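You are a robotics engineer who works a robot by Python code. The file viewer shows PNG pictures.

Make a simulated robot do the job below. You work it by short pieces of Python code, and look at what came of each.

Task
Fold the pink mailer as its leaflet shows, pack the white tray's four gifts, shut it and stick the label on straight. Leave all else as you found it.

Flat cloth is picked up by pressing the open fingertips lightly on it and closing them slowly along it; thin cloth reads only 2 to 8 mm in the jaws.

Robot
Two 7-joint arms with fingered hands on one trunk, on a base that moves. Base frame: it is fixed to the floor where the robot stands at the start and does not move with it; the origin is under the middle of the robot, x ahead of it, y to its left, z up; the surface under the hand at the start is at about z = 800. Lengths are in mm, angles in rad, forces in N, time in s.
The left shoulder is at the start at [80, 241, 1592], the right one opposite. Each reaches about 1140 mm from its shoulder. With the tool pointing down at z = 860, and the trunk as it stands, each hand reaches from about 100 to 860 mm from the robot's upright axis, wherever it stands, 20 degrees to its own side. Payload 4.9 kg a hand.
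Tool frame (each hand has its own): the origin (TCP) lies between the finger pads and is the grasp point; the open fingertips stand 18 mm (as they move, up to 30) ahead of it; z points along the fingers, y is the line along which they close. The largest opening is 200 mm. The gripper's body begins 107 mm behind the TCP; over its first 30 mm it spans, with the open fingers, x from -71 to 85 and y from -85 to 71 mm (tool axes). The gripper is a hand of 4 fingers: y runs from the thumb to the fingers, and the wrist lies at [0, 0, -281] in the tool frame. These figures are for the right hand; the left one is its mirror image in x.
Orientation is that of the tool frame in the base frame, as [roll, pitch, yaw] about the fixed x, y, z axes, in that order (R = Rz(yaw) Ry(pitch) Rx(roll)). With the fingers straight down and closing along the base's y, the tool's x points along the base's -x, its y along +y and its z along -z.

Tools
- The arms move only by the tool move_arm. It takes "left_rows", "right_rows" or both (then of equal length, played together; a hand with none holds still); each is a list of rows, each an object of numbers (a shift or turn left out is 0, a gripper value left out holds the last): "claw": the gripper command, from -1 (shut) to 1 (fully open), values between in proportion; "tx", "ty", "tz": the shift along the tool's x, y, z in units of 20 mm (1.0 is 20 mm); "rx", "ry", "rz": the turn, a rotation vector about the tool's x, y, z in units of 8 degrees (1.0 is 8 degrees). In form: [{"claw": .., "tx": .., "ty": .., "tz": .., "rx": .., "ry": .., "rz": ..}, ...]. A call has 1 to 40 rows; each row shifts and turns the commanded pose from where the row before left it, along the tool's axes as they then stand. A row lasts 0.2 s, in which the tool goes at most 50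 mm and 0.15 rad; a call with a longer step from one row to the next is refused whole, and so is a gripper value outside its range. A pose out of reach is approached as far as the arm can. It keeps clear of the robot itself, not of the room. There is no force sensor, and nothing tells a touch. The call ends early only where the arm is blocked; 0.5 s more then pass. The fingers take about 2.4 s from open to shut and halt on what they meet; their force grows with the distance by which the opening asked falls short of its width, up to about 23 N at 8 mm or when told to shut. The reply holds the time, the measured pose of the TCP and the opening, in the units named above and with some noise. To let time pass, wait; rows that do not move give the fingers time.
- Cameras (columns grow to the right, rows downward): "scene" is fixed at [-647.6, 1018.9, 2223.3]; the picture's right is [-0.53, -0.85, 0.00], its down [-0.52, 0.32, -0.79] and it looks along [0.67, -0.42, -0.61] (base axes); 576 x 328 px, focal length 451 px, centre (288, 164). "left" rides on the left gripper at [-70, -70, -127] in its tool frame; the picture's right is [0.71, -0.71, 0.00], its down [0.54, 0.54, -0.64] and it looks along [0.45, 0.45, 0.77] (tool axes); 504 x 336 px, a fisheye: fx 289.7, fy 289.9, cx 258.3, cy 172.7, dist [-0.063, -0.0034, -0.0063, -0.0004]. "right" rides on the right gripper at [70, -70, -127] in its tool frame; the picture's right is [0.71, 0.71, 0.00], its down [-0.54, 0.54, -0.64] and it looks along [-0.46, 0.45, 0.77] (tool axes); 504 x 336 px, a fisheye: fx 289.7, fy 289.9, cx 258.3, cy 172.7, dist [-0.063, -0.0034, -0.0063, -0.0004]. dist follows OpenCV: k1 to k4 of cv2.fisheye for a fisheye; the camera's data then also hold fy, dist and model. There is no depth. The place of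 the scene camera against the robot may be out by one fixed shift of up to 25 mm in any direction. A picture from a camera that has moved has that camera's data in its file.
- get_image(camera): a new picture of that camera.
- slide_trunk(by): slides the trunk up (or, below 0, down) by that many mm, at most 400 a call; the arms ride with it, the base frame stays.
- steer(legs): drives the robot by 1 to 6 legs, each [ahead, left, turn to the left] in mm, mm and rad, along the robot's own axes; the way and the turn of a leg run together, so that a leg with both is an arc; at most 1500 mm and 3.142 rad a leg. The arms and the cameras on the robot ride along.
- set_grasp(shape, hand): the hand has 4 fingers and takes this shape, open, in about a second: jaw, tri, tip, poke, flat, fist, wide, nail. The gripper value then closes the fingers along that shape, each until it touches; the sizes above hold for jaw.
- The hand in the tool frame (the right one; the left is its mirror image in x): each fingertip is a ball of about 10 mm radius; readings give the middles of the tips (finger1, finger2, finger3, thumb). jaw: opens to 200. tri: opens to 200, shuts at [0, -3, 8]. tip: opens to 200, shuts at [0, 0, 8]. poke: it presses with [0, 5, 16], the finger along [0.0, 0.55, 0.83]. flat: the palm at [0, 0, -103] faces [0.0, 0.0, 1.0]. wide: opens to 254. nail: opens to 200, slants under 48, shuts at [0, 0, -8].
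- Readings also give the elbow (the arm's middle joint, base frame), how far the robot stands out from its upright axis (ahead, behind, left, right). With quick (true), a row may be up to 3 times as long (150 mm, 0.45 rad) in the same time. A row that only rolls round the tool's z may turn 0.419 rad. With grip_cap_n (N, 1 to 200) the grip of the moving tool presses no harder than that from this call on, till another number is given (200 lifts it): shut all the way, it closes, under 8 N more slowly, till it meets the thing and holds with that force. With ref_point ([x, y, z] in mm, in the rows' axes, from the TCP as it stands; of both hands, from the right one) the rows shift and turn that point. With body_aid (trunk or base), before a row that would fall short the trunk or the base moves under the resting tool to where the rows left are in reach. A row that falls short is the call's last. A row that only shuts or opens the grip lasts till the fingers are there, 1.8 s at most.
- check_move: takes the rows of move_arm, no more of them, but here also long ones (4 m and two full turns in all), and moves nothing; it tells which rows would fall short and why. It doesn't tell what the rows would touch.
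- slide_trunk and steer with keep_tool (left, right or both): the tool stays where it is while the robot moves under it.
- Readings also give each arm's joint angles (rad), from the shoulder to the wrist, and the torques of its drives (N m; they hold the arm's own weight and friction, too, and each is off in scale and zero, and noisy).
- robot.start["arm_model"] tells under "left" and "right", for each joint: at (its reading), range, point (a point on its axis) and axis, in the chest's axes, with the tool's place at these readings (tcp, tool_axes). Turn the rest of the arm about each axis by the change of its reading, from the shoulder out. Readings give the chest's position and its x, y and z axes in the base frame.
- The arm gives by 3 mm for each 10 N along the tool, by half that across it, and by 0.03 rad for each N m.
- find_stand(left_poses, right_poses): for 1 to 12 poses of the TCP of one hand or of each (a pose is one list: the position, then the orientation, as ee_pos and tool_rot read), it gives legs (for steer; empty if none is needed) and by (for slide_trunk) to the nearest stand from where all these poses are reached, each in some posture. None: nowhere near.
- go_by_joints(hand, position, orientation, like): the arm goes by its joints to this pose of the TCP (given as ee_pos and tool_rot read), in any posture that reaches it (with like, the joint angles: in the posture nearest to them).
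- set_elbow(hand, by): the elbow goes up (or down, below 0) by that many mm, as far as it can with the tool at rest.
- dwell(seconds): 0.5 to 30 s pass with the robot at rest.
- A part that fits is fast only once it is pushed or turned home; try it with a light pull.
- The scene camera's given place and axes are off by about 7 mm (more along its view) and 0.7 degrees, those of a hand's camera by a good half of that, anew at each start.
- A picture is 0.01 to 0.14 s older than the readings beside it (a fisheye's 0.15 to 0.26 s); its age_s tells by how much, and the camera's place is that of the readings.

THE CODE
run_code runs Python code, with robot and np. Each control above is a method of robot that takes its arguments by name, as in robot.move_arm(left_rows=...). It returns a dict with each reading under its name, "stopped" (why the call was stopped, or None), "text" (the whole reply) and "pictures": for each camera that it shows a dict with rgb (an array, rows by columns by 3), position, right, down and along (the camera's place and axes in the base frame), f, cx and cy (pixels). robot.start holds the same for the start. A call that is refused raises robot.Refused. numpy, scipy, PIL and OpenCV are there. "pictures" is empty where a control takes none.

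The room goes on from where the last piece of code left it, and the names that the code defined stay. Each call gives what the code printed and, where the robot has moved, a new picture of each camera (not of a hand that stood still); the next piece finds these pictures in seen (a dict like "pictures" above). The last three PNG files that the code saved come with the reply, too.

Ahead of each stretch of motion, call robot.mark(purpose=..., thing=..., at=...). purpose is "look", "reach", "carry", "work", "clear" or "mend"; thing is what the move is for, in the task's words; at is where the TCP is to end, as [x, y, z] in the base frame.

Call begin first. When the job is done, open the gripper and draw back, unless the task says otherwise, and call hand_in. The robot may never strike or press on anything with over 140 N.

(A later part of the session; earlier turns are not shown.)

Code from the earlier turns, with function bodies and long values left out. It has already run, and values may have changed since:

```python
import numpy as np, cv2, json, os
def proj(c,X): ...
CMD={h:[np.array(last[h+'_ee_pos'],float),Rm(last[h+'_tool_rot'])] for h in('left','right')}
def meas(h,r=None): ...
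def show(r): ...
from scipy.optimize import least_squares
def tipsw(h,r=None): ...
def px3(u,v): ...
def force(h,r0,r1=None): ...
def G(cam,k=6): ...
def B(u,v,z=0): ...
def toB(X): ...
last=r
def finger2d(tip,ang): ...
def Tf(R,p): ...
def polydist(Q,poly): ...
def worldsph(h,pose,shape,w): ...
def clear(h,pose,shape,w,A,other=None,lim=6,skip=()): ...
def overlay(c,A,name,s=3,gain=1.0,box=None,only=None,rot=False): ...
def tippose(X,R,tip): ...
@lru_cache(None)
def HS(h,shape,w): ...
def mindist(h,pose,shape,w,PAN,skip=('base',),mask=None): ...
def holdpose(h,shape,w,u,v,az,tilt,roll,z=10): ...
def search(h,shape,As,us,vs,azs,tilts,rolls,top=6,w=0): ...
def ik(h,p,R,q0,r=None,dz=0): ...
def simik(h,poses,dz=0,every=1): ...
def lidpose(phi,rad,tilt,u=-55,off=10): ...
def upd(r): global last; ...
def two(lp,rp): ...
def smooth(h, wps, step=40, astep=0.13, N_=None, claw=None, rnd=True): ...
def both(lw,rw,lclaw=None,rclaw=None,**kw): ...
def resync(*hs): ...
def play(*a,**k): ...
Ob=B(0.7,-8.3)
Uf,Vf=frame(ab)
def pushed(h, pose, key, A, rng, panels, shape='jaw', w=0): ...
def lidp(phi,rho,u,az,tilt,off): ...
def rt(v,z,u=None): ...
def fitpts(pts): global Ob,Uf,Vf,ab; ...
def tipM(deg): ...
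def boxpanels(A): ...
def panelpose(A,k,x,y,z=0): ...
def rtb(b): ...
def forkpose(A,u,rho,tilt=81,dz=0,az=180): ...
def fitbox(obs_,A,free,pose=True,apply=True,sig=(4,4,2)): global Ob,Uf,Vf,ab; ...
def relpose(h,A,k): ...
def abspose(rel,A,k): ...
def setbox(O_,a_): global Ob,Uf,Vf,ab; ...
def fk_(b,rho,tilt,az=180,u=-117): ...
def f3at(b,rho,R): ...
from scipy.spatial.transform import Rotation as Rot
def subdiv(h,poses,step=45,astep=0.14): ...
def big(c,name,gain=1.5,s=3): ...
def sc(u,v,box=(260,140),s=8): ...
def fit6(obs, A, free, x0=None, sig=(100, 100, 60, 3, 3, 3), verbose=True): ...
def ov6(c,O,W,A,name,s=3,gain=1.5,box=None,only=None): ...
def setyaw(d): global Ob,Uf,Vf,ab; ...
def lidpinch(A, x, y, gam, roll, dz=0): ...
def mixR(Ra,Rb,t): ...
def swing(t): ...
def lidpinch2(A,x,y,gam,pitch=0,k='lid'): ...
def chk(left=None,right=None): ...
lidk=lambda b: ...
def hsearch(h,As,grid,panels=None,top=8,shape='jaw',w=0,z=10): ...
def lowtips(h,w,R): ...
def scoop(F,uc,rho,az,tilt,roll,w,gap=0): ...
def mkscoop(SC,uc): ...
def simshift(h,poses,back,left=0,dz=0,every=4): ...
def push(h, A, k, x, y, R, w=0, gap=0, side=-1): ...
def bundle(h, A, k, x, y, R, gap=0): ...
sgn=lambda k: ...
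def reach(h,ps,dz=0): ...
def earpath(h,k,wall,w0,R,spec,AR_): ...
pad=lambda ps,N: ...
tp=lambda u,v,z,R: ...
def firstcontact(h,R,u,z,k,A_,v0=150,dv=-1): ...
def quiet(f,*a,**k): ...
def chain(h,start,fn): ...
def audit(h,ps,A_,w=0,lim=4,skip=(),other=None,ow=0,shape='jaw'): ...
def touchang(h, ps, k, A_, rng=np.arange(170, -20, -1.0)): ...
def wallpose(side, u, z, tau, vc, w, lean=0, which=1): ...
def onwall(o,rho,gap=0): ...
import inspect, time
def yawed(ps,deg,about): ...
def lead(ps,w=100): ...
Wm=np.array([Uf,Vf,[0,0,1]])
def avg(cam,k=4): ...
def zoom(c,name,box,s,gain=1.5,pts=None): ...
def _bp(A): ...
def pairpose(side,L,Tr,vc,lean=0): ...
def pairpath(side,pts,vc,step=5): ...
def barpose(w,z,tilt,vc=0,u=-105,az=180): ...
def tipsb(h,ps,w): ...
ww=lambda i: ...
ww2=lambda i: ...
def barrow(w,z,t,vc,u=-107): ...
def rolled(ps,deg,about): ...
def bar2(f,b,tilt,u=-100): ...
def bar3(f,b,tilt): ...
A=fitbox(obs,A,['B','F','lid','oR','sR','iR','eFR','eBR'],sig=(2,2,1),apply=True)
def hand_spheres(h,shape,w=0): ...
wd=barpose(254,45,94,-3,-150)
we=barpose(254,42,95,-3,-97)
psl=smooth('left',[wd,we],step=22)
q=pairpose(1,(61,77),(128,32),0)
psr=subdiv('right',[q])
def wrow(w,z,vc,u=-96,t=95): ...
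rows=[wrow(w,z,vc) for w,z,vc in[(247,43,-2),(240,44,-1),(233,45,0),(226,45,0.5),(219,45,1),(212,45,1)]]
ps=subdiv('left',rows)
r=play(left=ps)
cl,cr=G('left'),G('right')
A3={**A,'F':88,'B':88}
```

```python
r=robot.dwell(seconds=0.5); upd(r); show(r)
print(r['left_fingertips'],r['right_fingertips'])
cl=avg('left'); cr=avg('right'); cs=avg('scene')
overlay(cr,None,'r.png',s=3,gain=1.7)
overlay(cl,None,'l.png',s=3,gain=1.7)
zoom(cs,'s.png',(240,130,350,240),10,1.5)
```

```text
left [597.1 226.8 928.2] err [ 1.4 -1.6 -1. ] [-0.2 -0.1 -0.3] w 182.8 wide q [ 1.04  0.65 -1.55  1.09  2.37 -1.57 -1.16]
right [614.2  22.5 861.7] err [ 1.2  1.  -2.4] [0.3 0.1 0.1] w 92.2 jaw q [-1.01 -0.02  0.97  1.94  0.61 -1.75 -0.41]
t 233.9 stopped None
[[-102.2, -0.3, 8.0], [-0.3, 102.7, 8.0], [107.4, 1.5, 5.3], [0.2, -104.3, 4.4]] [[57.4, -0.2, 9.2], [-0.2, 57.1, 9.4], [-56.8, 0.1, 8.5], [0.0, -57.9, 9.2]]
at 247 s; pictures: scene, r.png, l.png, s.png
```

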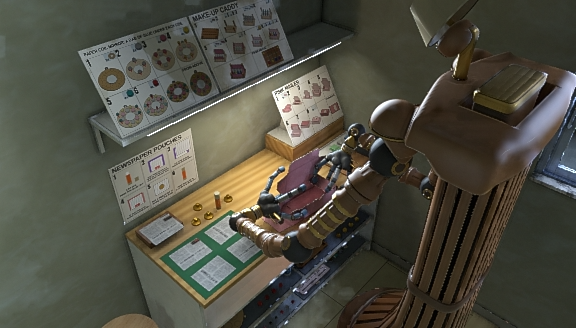

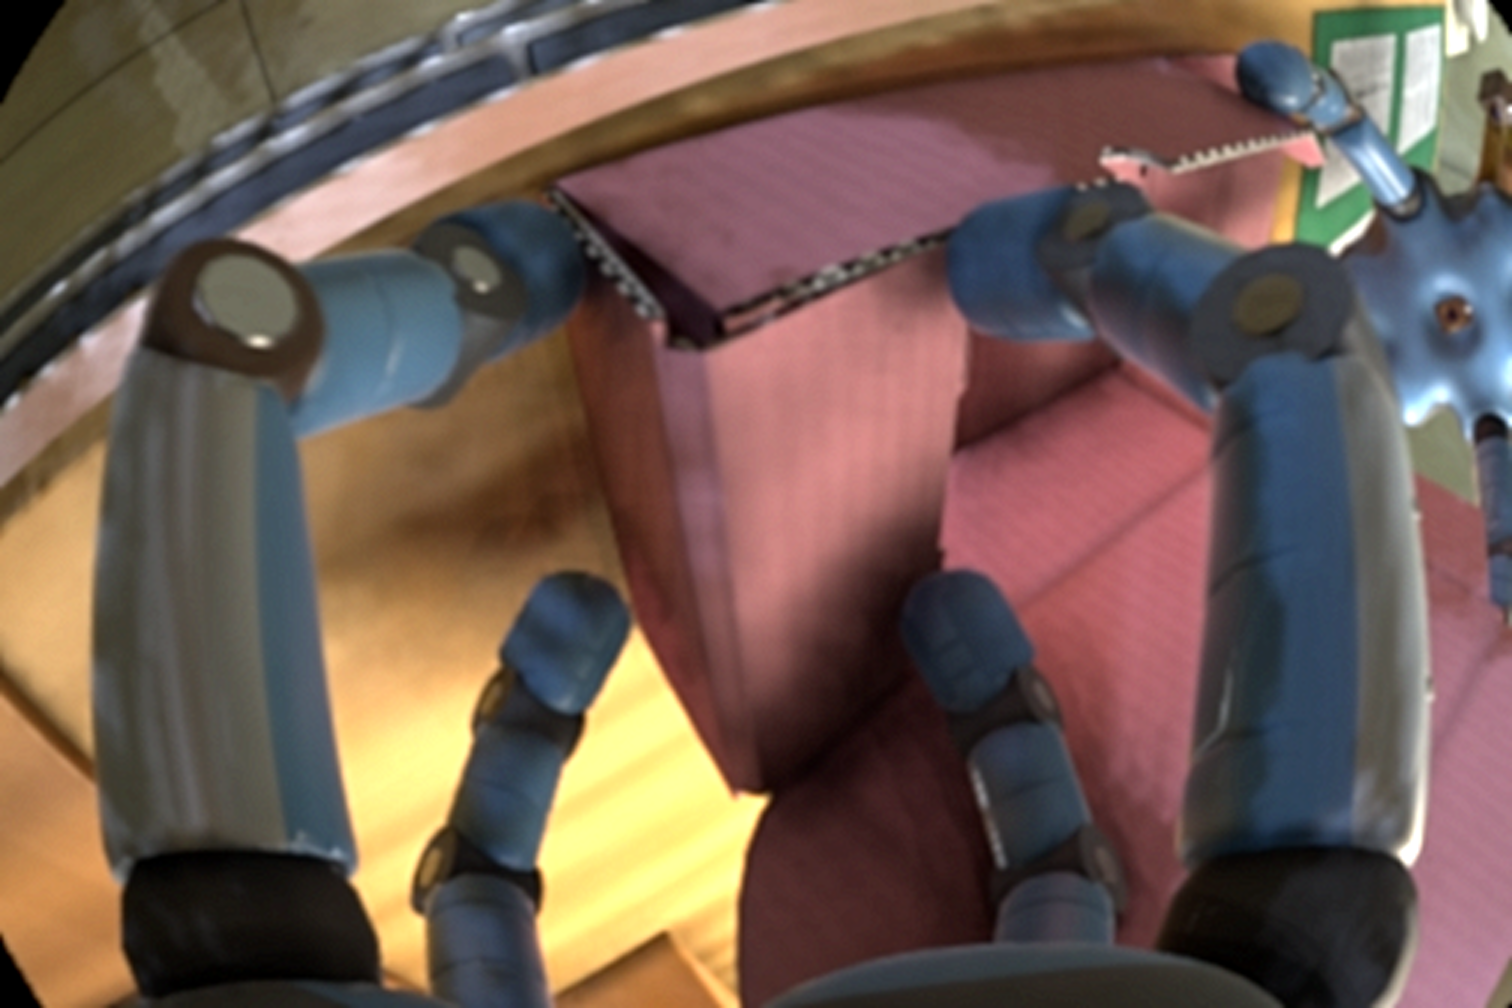

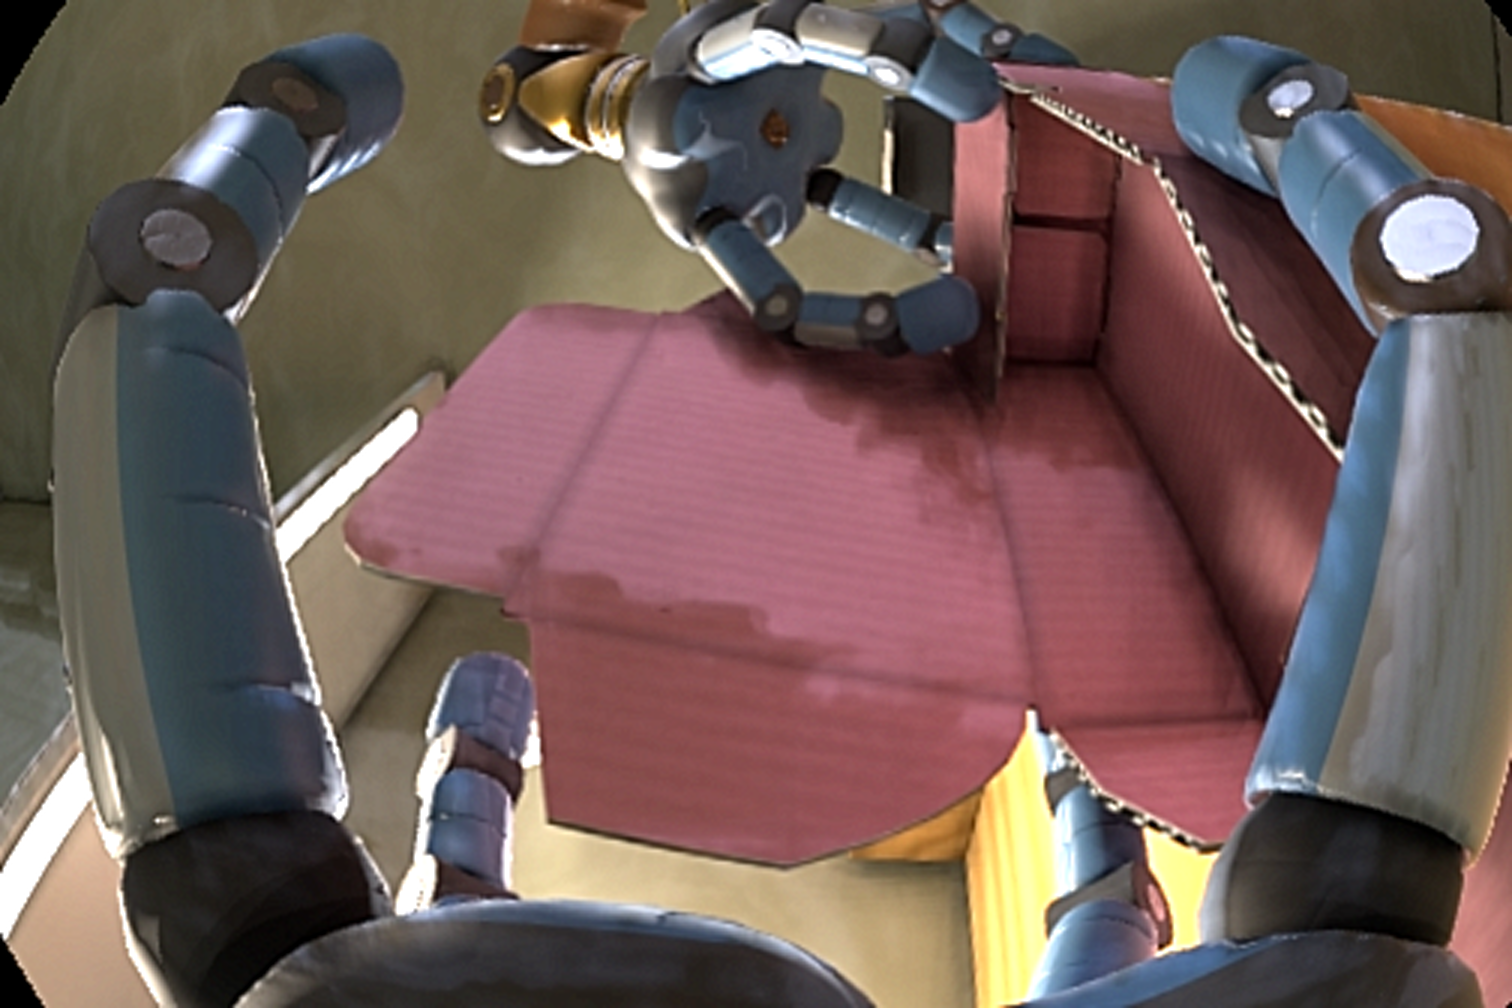

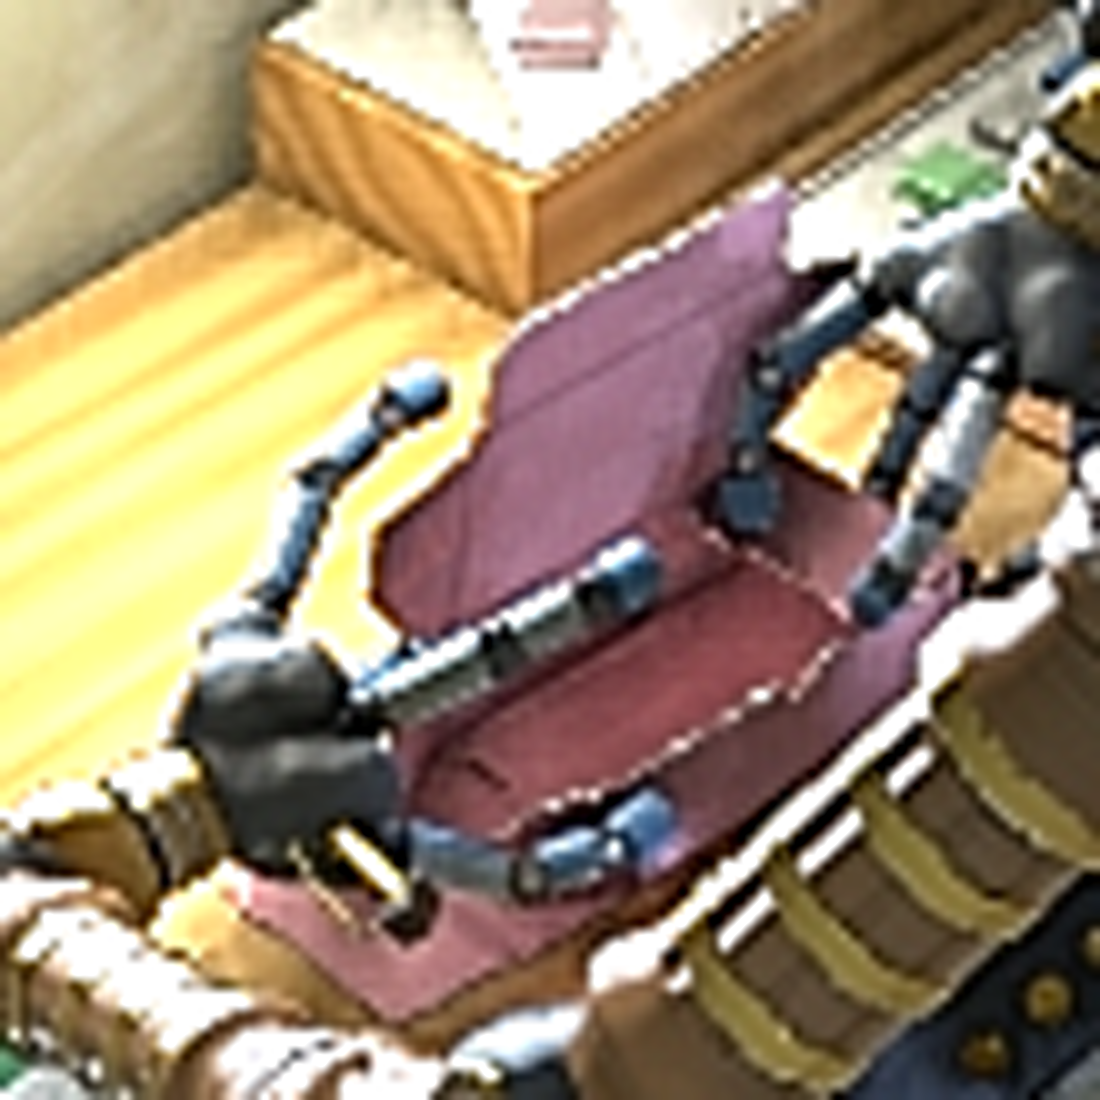

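```python
obs=[(cl,('base',106,67.5),(1100,364)),(cl,('base',-106,67.5),(1266,716)),(cl,('B',-106,63.5),(1037,722)),(cl,('lid',-98.5,130),(503,612)),(cl,('lid',98.5,130),(660,312)),(cl,('F',106,63.5),(1157,168)),(cl,('iR',-64,61),(997,403)),(cl,('eFR',7.6,64),(1110,218)),(cl,('eBR',-7.6,64),(1104,228)),(cl,('eBL',44,63),(1207,852)),(cl,('eFL',-57,35),(1237,335)),
(cr,('oR',68,0),(549,192)),(cr,('oR',68,62.5),(664,322)),(cr,('iR',64,0),(707,350)),(cr,('F',-106,63.5),(724,318)),(cr,('F',106,63.5),(1313,135)),(cr,('base',-106,-67.5),(1160,60)),(cr,('base',-106,67.5),(1120,363)),(cr,('oR',-68,62.5),(736,795))]
A=fitbox(obs,{**A,'F':92,'B':92},['B','F','lid','oR','sR','iR','eFR','eBR','eFL','eBL'],sig=(15,15,10),apply=True)
overlay(cr,A,'r.png',s=3,gain=1.7,only=['base','oR','sR','iR','F','B'])
overlay(cl,A,'l.png',s=3,gain=1.7)
print(toB(tipsw('left')).round(1)); print(toB(tipsw('right')).round(1))
print(clear('right',meas('right'),'jaw',94,A,lim=6)); print(clear('left',meas('left'),'jaw',186,A,lim=6))
```

```text
d [-1.8  9.3  5.3] {'B': 93.1, 'F': 95.0, 'lid': 4.4, 'oR': 84.5, 'sR': 17.3, 'iR': 92.7, 'eFR': 80.7, 'eBR': 77.3, 'eFL': 30.1, 'eBL': 26.3} res [-0.2, 4.8, -0.9, 4.6, 0.8, 1.1, -1.2, 0.7, 1.8, -0.3, 1.2, 1.1, 0.1, 2.7, 1.1, -0.6, -0.3, 1.9, 1.4, 0.5, 3.5, 1.6, -3.6, -1.9, -3.1, -4.6, -2.9, -2.6, -2.3, -1.7, -3.9, -3.3, -5.1, -2.4, -4.0, 2.3, 1.4, -1.8]
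[624.3 -40.3 803. ] 10.39
[[-111.   -69.7  197.5]
 [ -96.8   74.5  198.6]
 [ -85.8   78.3   51.3]
 [-101.6  -71.4   51.8]]
[[ 56.5 -54.3  73.8]
 [ 64.   26.6  73.5]
 [130.6  20.2  29.1]
 [123.5 -60.7  28.1]]
[('lid', 'f2p', -2), ('oR', 'thtip', -1), ('lid', 'f2m', 1), ('dR', 'f2p', 1), ('eBR', 'f3tip', 2), ('F', 'f1tip', 3), ('oR', 'thd', 3), ('eFR', 'thtip', 4), ('iR', 'f2tip', 4), ('iR', 'f1tip', 6)]
[('F', 'thd', -5), ('eFL', 'thd', -5), ('F', 'thtip', -4), ('B', 'f3tip', -3), ('B', 'f3d', -3), ('B', 'f3m', -1), ('eBL', 'f3d', -1), ('eBL', 'f3m', -1), ('eFL', 'thtip', 0), ('eFL', 'thm', 1), ('lid', 'f3tip', 2), ('lid', 'f3d', 3), ('dL', 'f3d', 5)]
at 247 s; pictures: r.png, l.png
```

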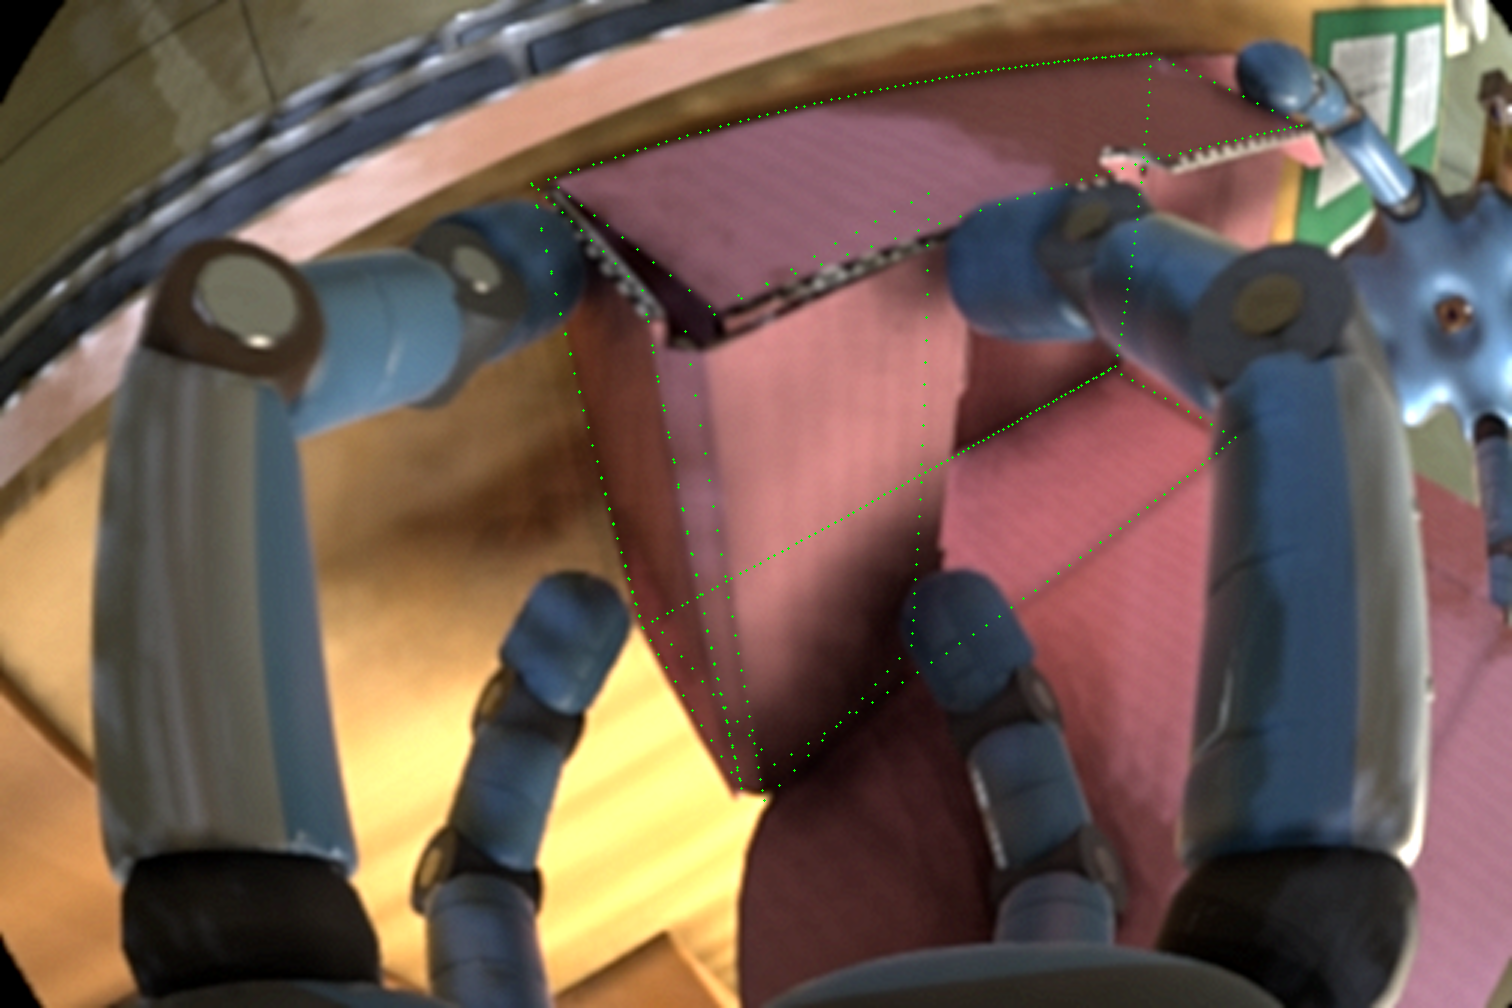

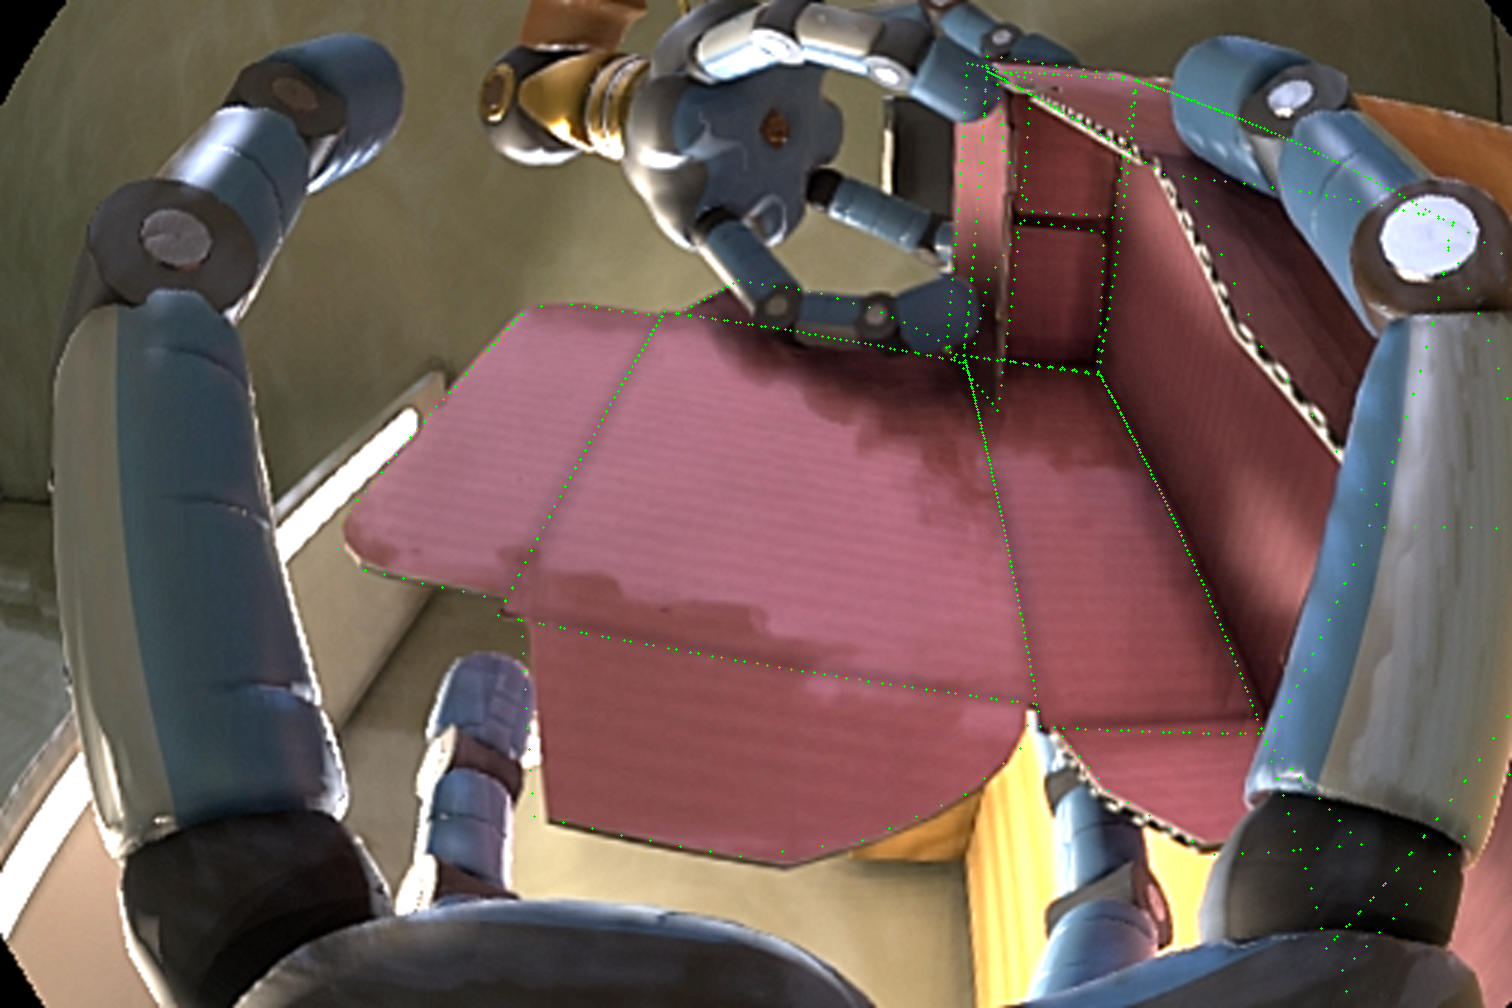

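```python
def fit6b(obs_,A,free,sig=(10,10,10,6,6,6)):
    W0=np.array([Uf,Vf,[0,0,1]]).T
    def setp(x): return Ob+W0@x[:3], W0@Rot.from_rotvec(np.radians(x[3:6])).as_matrix(), {**A,**dict(zip(free,x[6:]))}
    def res(x):
        O,W,A2=setp(x); bp=boxpanels(A2); e=[]
        for c,(k,a,b),uv in obs_:
            M=bp[k][0]; X=O+W@(M[:3,3]+M[:3,:3]@[a,b,0]); e+=list((proj(c,X)-px3(*uv))*np.linalg.norm(X-c['position'])/c['f'])
        return np.r_[e,x[:6]/np.array(sig),(x[6:]-[A.get(k,0) for k in free])/30]
    s=least_squares(res,np.r_[np.zeros(6),[A.get(k,0) for k in free]].astype(float)); O,W,A2=setp(s.x)
    print('d',s.x[:6].round(1),{k:round(float(A2[k]),1) for k in free},'rms',np.sqrt(np.mean(s.fun[:2*len(obs_)]**2)).round(2),np.round(s.fun[:2*len(obs_)],1).tolist())
    return O,W,A2
O6,W6,A6=fit6b(obs,{**A,'sR':35,'iR':70},['B','F','lid','oR','iR','eFR','eBR','eFL','eBL'])
print(((tipsw('right')-O6)@W6).round(1)); print(((tipsw('left')-O6)@W6).round(1))
print('corners z',[(O6+W6@[a,b,0])[2].round(1) for a,b in[(109,67),(109,-67),(-109,-67),(-109,67)]])
```

```text
d [ 0.6 -2.5  3.6 -2.2 -0.3 -0.1] {'B': 93.7, 'F': 95.1, 'lid': 5.8, 'oR': 82.6, 'iR': 77.2, 'eFR': 90.8, 'eBR': 87.2, 'eFL': 27.6, 'eBL': 25.7} rms 1.46 [-1.3, 1.8, -0.6, 2.4, 0.4, 0.4, -1.8, 0.9, 0.1, -0.6, -3.8, 0.5, 0.2, 2.1, 0.2, -0.2, -0.3, 0.3, 0.6, 0.2, -0.0, -0.0, -2.1, -2.7, -1.8, -1.6, 0.1, -0.4, 1.1, 0.6, 0.7, -1.0, -0.4, -3.0, -3.8, 0.8, 0.0, 0.2]
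[[ 56.4 -54.4  67.8]
 [ 63.7  26.5  70.6]
 [130.1  21.9  25.7]
 [123.2 -58.9  21.6]]
[[-110.4  -75.1  191.7]
 [ -96.5   69.   198.4]
 [ -86.3   78.7   51.3]
 [-101.8  -71.    46. ]]
corners z [np.float64(804.6), np.float64(809.8), np.float64(808.6), np.float64(803.4)]
at 247 s; pictures: none, as the robot has not moved
```

```python
robot.mark(purpose='mend',thing='front and back walls of the pink mailer, held upright',at=CMD['left'][0].round().tolist())
r=play(left=[(CMD['left'][0]+[0,0,-1],CMD['left'][1],0.75),(CMD['left'][0]+[0,0,-1],CMD['left'][1])])
time.sleep(1.0)
print(toB(tipsw('left')).round(1), r['left_fingertips']); print(toB(tipsw('right')).round(1), r['right_fingertips'])
cl,cr=G('left'),G('right')
A3={**A,'F':89,'B':89}
overlay(cr,A3,'r.png',s=3,gain=1.7,only=['base','oR','F','B'])
overlay(cl,A3,'l.png',s=3,gain=1.7,only=['base','F','B'])
```

```text
>> left joints allow a turn about the tool's z of: [1.92, -4.363]
left [597.3 227.3 926.2] err [ 1.6 -1.1 -2. ] [-0.2 -0.1 -0.2] w 192.9 wide q [ 1.04  0.65 -1.55  1.08  2.38 -1.57 -1.16]
right [614.1  22.7 861.6] err [ 1.1  1.2 -2.5] [ 0.3 -0.1  0.1] w 94.9 jaw q [-1.01 -0.02  0.97  1.94  0.61 -1.75 -0.41]
t 252.7 stopped None
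[[-111.7  -72.2  200.1]
 [ -97.6   77.9  200. ]
 [ -85.8   81.6   45.2]
 [-103.6  -72.9   47.6]] [[-107.4, 0.9, 8.4], [-0.6, 107.3, 8.0], [112.4, 0.8, 5.2], [0.4, -107.1, 2.6]]
[[ 57.3 -54.6  74.8]
 [ 64.3  25.9  74.5]
 [130.4  20.2  29.1]
 [123.9 -59.7  28.4]] [[57.3, -0.4, 7.6], [0.2, 56.8, 8.2], [-56.8, 0.1, 8.5], [-0.8, -57.3, 8.5]]
at 256 s; pictures: scene, left, r.png, l.png
```

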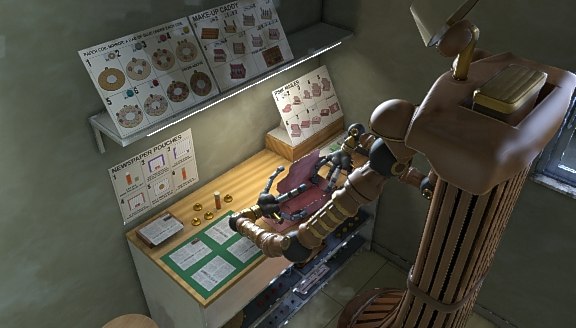

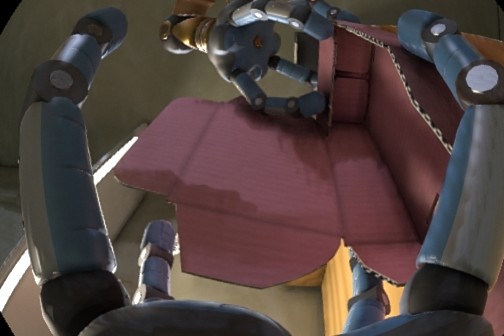

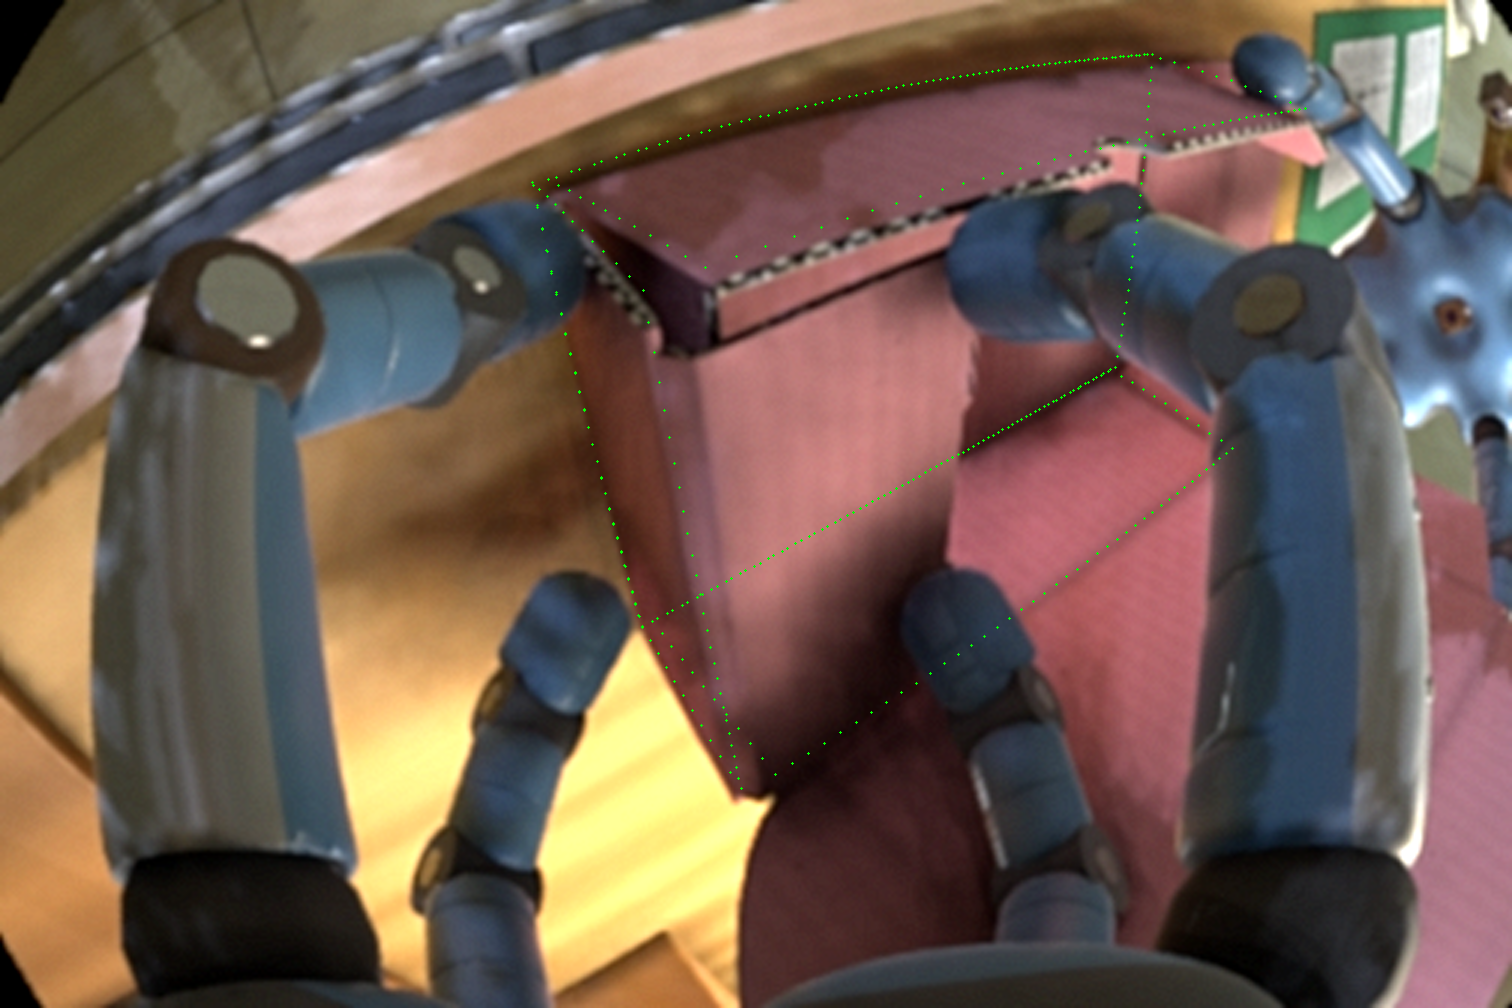

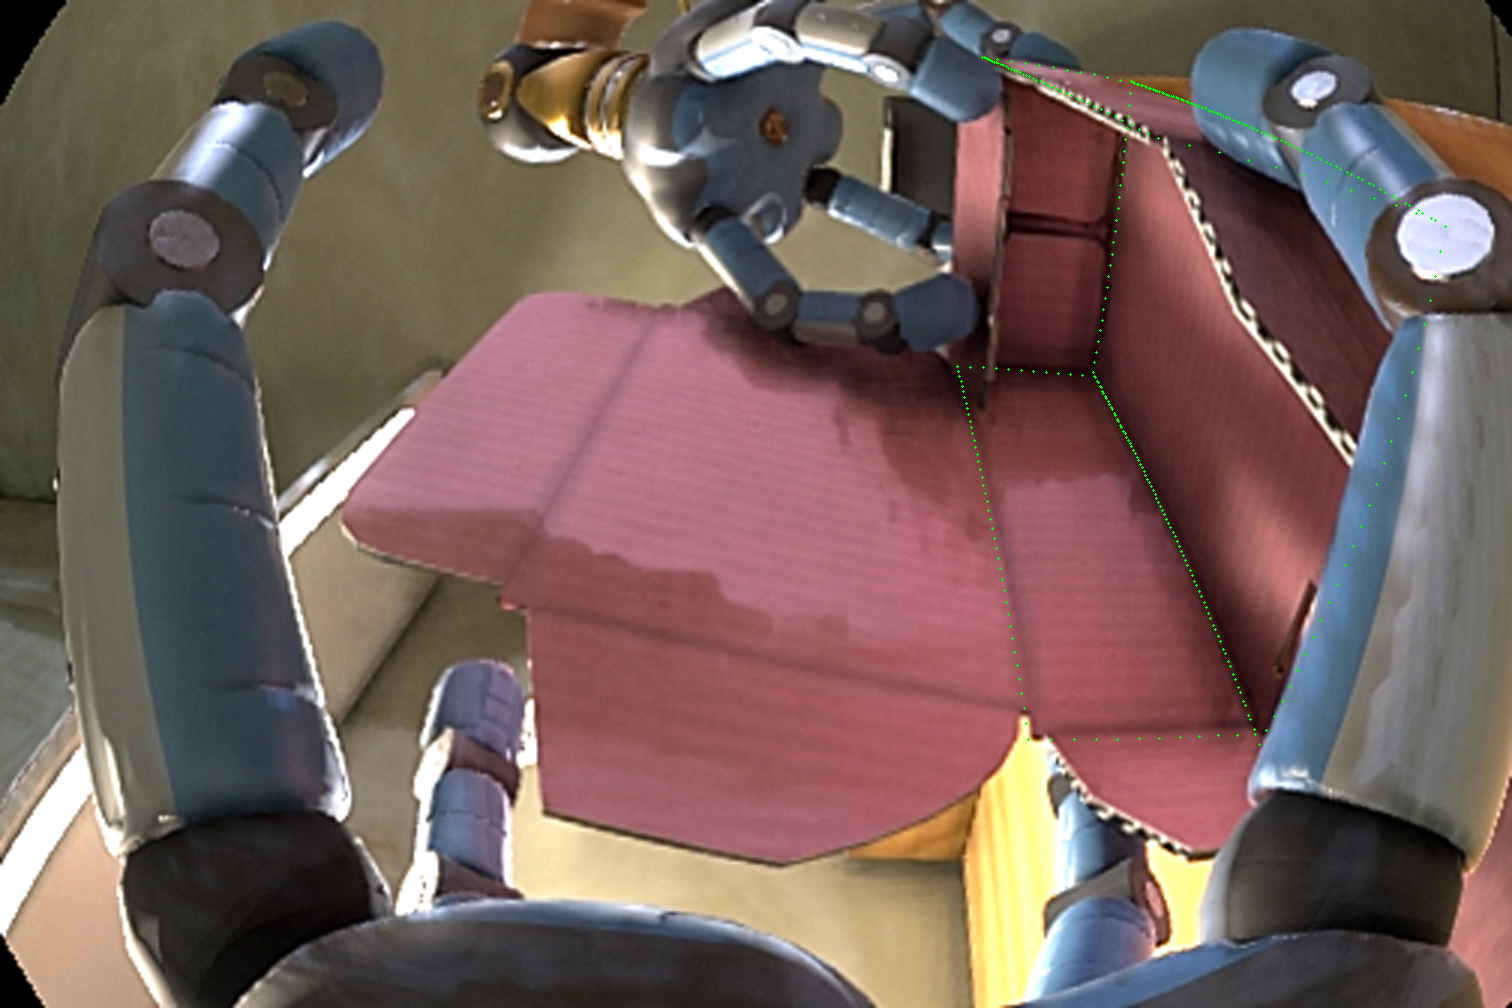

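```python
A.update(F=90,B=91,oR=83,sR=40,iR=70,eFR=88,eBR=88,lid=5)
K=[((63,74),(127,31),-12),((65,70),(126.5,31),-11),((65,63),(126,31),-10),((66,57),(125.5,31),-9.5),((68,52),(125,31),-9)]
rows=[pairpose(1,L,Tr,vc) for L,Tr,vc in K]; print([round((q[2]+1)*100,1) for q in rows])
for q in rows: print(clear('right',q[:2],'jaw',int((q[2]+1)*100),A,other=('left',CMD['left'],'jaw',195),lim=6,skip=('iR','sR','oR','eFR','eBR')))
ps=subdiv('right',rows,astep=0.1)
robot.mark(purpose='work',thing='right side wall of the pink mailer',at=ps[-1][0].round().tolist())
rR=last
r=play(right=ps)
print(toB(tipsw('right')).round(1), r['right_fingertips']); print(toB(tipsw('left')).round(1)); print(Wm@force('right',rR))
cl,cr=G('left'),G('right')
overlay(cr,A,'r.png',s=3,gain=1.7,only=['base','F','B'])
overlay(cl,A,'l.png',s=3,gain=1.7,only=['base','F','B'])
```

```text
[np.float64(89.0), np.float64(83.0), np.float64(77.4), np.float64(71.8), np.float64(65.9)]
[('lid', 'f2p', -1), ('dR', 'palm', 0), ('lid', 'f2m', 3), ('dR', 'f2p', 4)]
[('dR', 'palm', -2), ('lid', 'f2p', 0), ('lid', 'f2m', 4), ('dR', 'f2p', 4)]
[('dR', 'palm', -4), ('lid', 'f2p', 1), ('lid', 'f2m', 5), ('dR', 'f2p', 6)]
[('dR', 'palm', -5), ('lid', 'f2p', 2)]
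[('dR', 'palm', -6), ('lid', 'f2p', 3)]
  >> right joints allow a turn about the tool's z of: [5.061, -2.443]
left [597.5 227.2 926.2] err [ 1.8 -1.2 -2. ] [-0.3 -0.  -0. ] w 192.1 wide q [ 1.04  0.65 -1.55  1.09  2.37 -1.57 -1.16]
right [623.4  24.4 850.6] err [ 1.   1.  -1.4] [ 0.2 -0.3 -0.1] w 76.7 jaw q [-1.06  0.12  0.99  1.9   0.26 -1.9  -0.55]
t 257.6 stopped None
[[ 66.  -39.8  53. ]
 [ 67.5  23.   53.1]
 [126.2  23.9  30.6]
 [126.3 -39.5  29.8]] [[45.4, 0.3, 6.1], [0.1, 43.7, 5.8], [-45.0, -0.1, 6.5], [-0.4, -45.2, 6.8]]
[[-111.4  -71.9  200.2]
 [ -97.7   78.2  199.9]
 [ -85.8   81.7   45.1]
 [-102.3  -74.3   47.3]]
[ 4.88385771 -4.10827627  0.8       ]
at 260 s; pictures: scene, right, r.png, l.png
```

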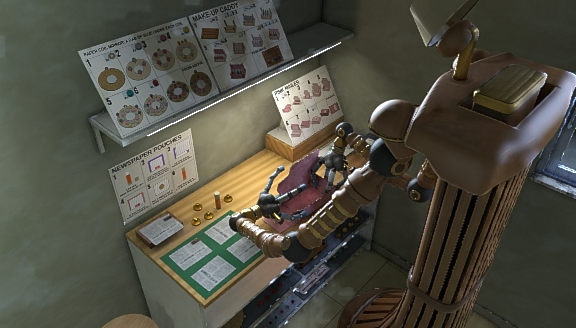

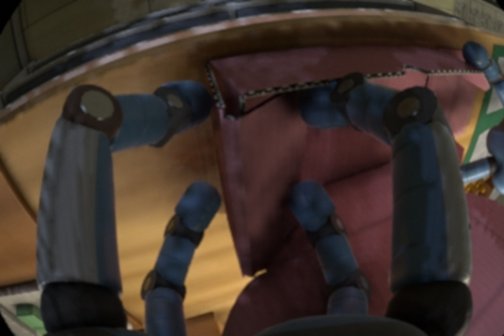

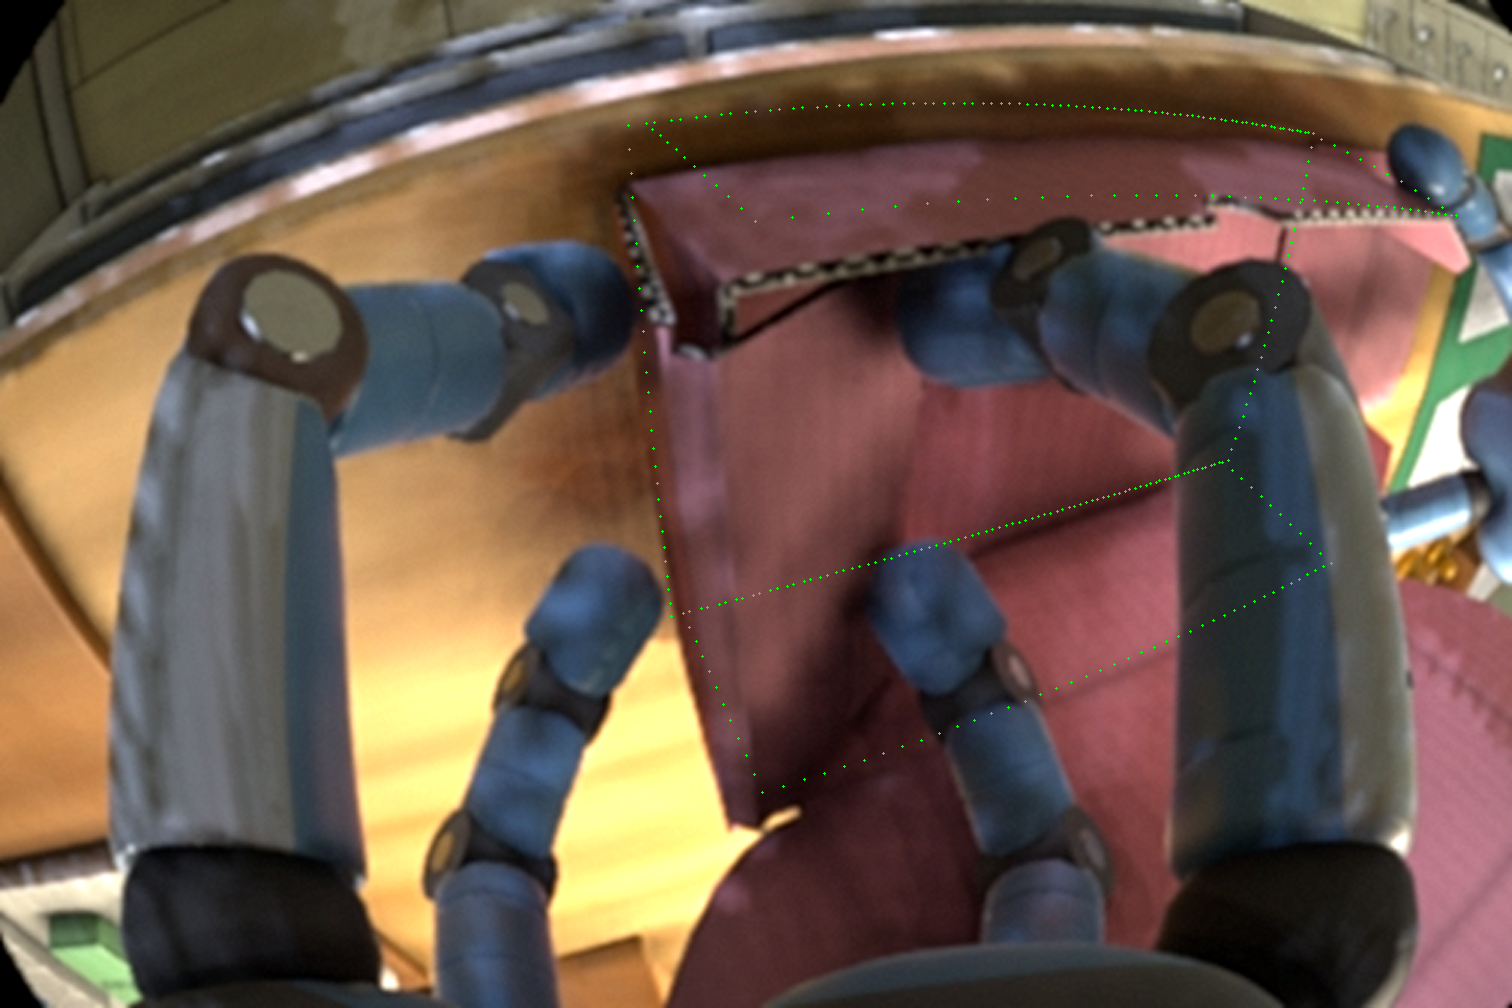

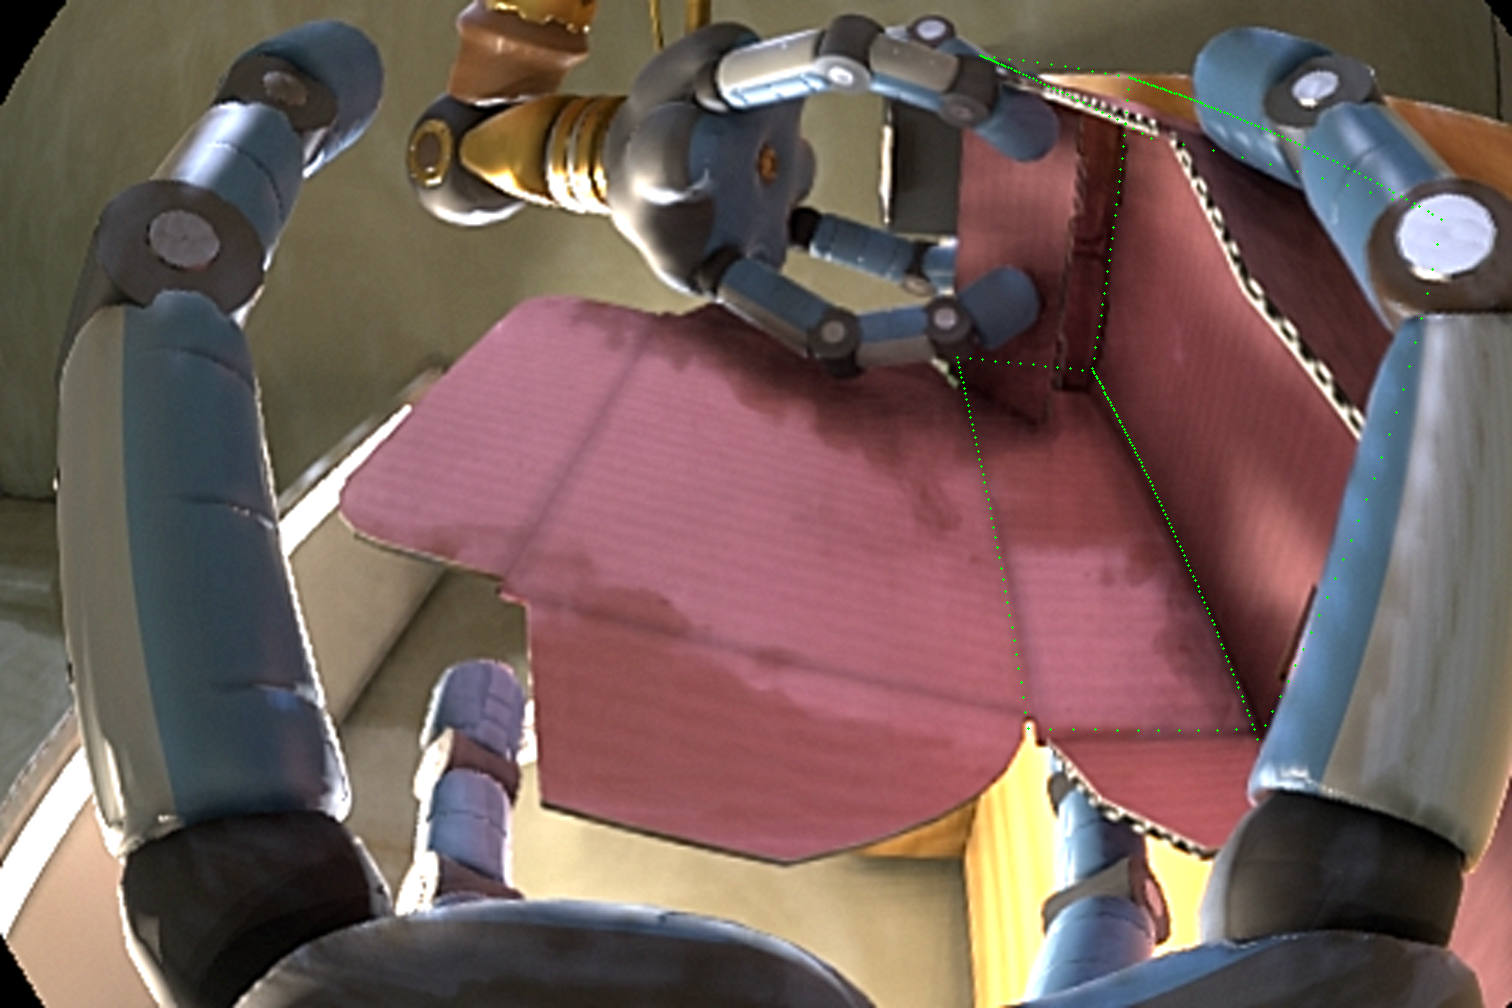

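```python
obs=[(cl,('base',106,67.5),(1090,392)),(cl,('base',-106,67.5),(1260,733)),(cl,('B',-106,63.5),(1037,737)),(cl,('lid',-98.5,130),(498,597)),(cl,('lid',98.5,130),(655,315)),(cl,('F',106,63.5),(1170,140)),(cl,('iR',-64,61),(1045,425)),
(cr,('oR',68,0),(621,190)),(cr,('oR',68,62.5),(668,322)),(cr,('iR',64,0),(717,357)),(cr,('F',-106,63.5),(727,288)),(cr,('F',106,63.5),(1457,222)),(cr,('base',-106,-67.5),(1320,147)),(cr,('oR',-68,62.5),(733,828)),(cr,('B',106,63.5),(762,830))]
O6,W6,A6=fit6b(obs,A,['B','F','lid','oR','sR','iR'])
A=fitbox(obs,A,['B','F','lid','oR','sR','iR'],sig=(15,15,10),apply=True)
print(((tipsw('right')-O6)@W6).round(1)); print(toB(tipsw('right')).round(1))
overlay(cr,A,'r.png',s=3,gain=1.7,only=['base','F','B','oR','sR','iR'])
print(clear('right',meas('right'),'jaw',70,A,lim=8))
```

```text
d [ 1.7  6.9  1.2 -1.2 -0.8  1.9] {'B': 91.9, 'F': 86.5, 'lid': 11.7, 'oR': 83.9, 'sR': 50.1, 'iR': 85.0} rms 1.89 [-1.1, 0.1, -1.4, 1.4, -1.2, 1.2, -0.3, 0.9, 1.8, -0.4, -5.2, -0.3, -0.2, -0.3, -1.1, -1.9, -0.0, 0.3, 1.3, 0.7, 2.1, 0.3, -0.7, -0.9, -5.9, -1.8, -0.8, 0.7, 2.0, -3.2]
d [0.8 7.7 2.1] {'B': 91.4, 'F': 87.7, 'lid': 10.7, 'oR': 84.8, 'sR': 38.6, 'iR': 96.4} res [0.1, 1.9, -2.6, 2.7, -2.8, 1.2, -1.3, 0.2, 3.1, 0.3, -4.4, 0.2, 0.0, 0.1, -1.2, -1.9, -0.4, -1.5, -0.1, -0.6, 0.6, -0.1, -1.7, -1.1, -6.5, -1.8, -0.0, -0.7, 1.9, -4.0]
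[631.9 -41.7 803. ] 12.53
[[ 63.4 -49.8  49.9]
 [ 66.9  12.8  51.3]
 [125.3  12.3  27.9]
 [123.3 -51.1  25.9]]
[[ 63.4 -49.9  53. ]
 [ 67.2  12.7  53.1]
 [125.9  11.5  30.6]
 [123.6 -51.9  29.8]]
[('dR', 'palm', -6), ('oR', 'thtip', -2), ('oR', 'f3tip', 1), ('F', 'f1d', 2), ('oR', 'thd', 2), ('iR', 'f2tip', 2), ('F', 'f1m', 3), ('eFR', 'thtip', 4), ('oR', 'f3d', 4), ('iR', 'f1tip', 4), ('eBR', 'f3tip', 5), ('lid', 'f2p', 5), ('lid', 'palm', 7), ('iR', 'f2d', 7), ('eFR', 'thd', 8)]
at 260 s; pictures: r.png
```

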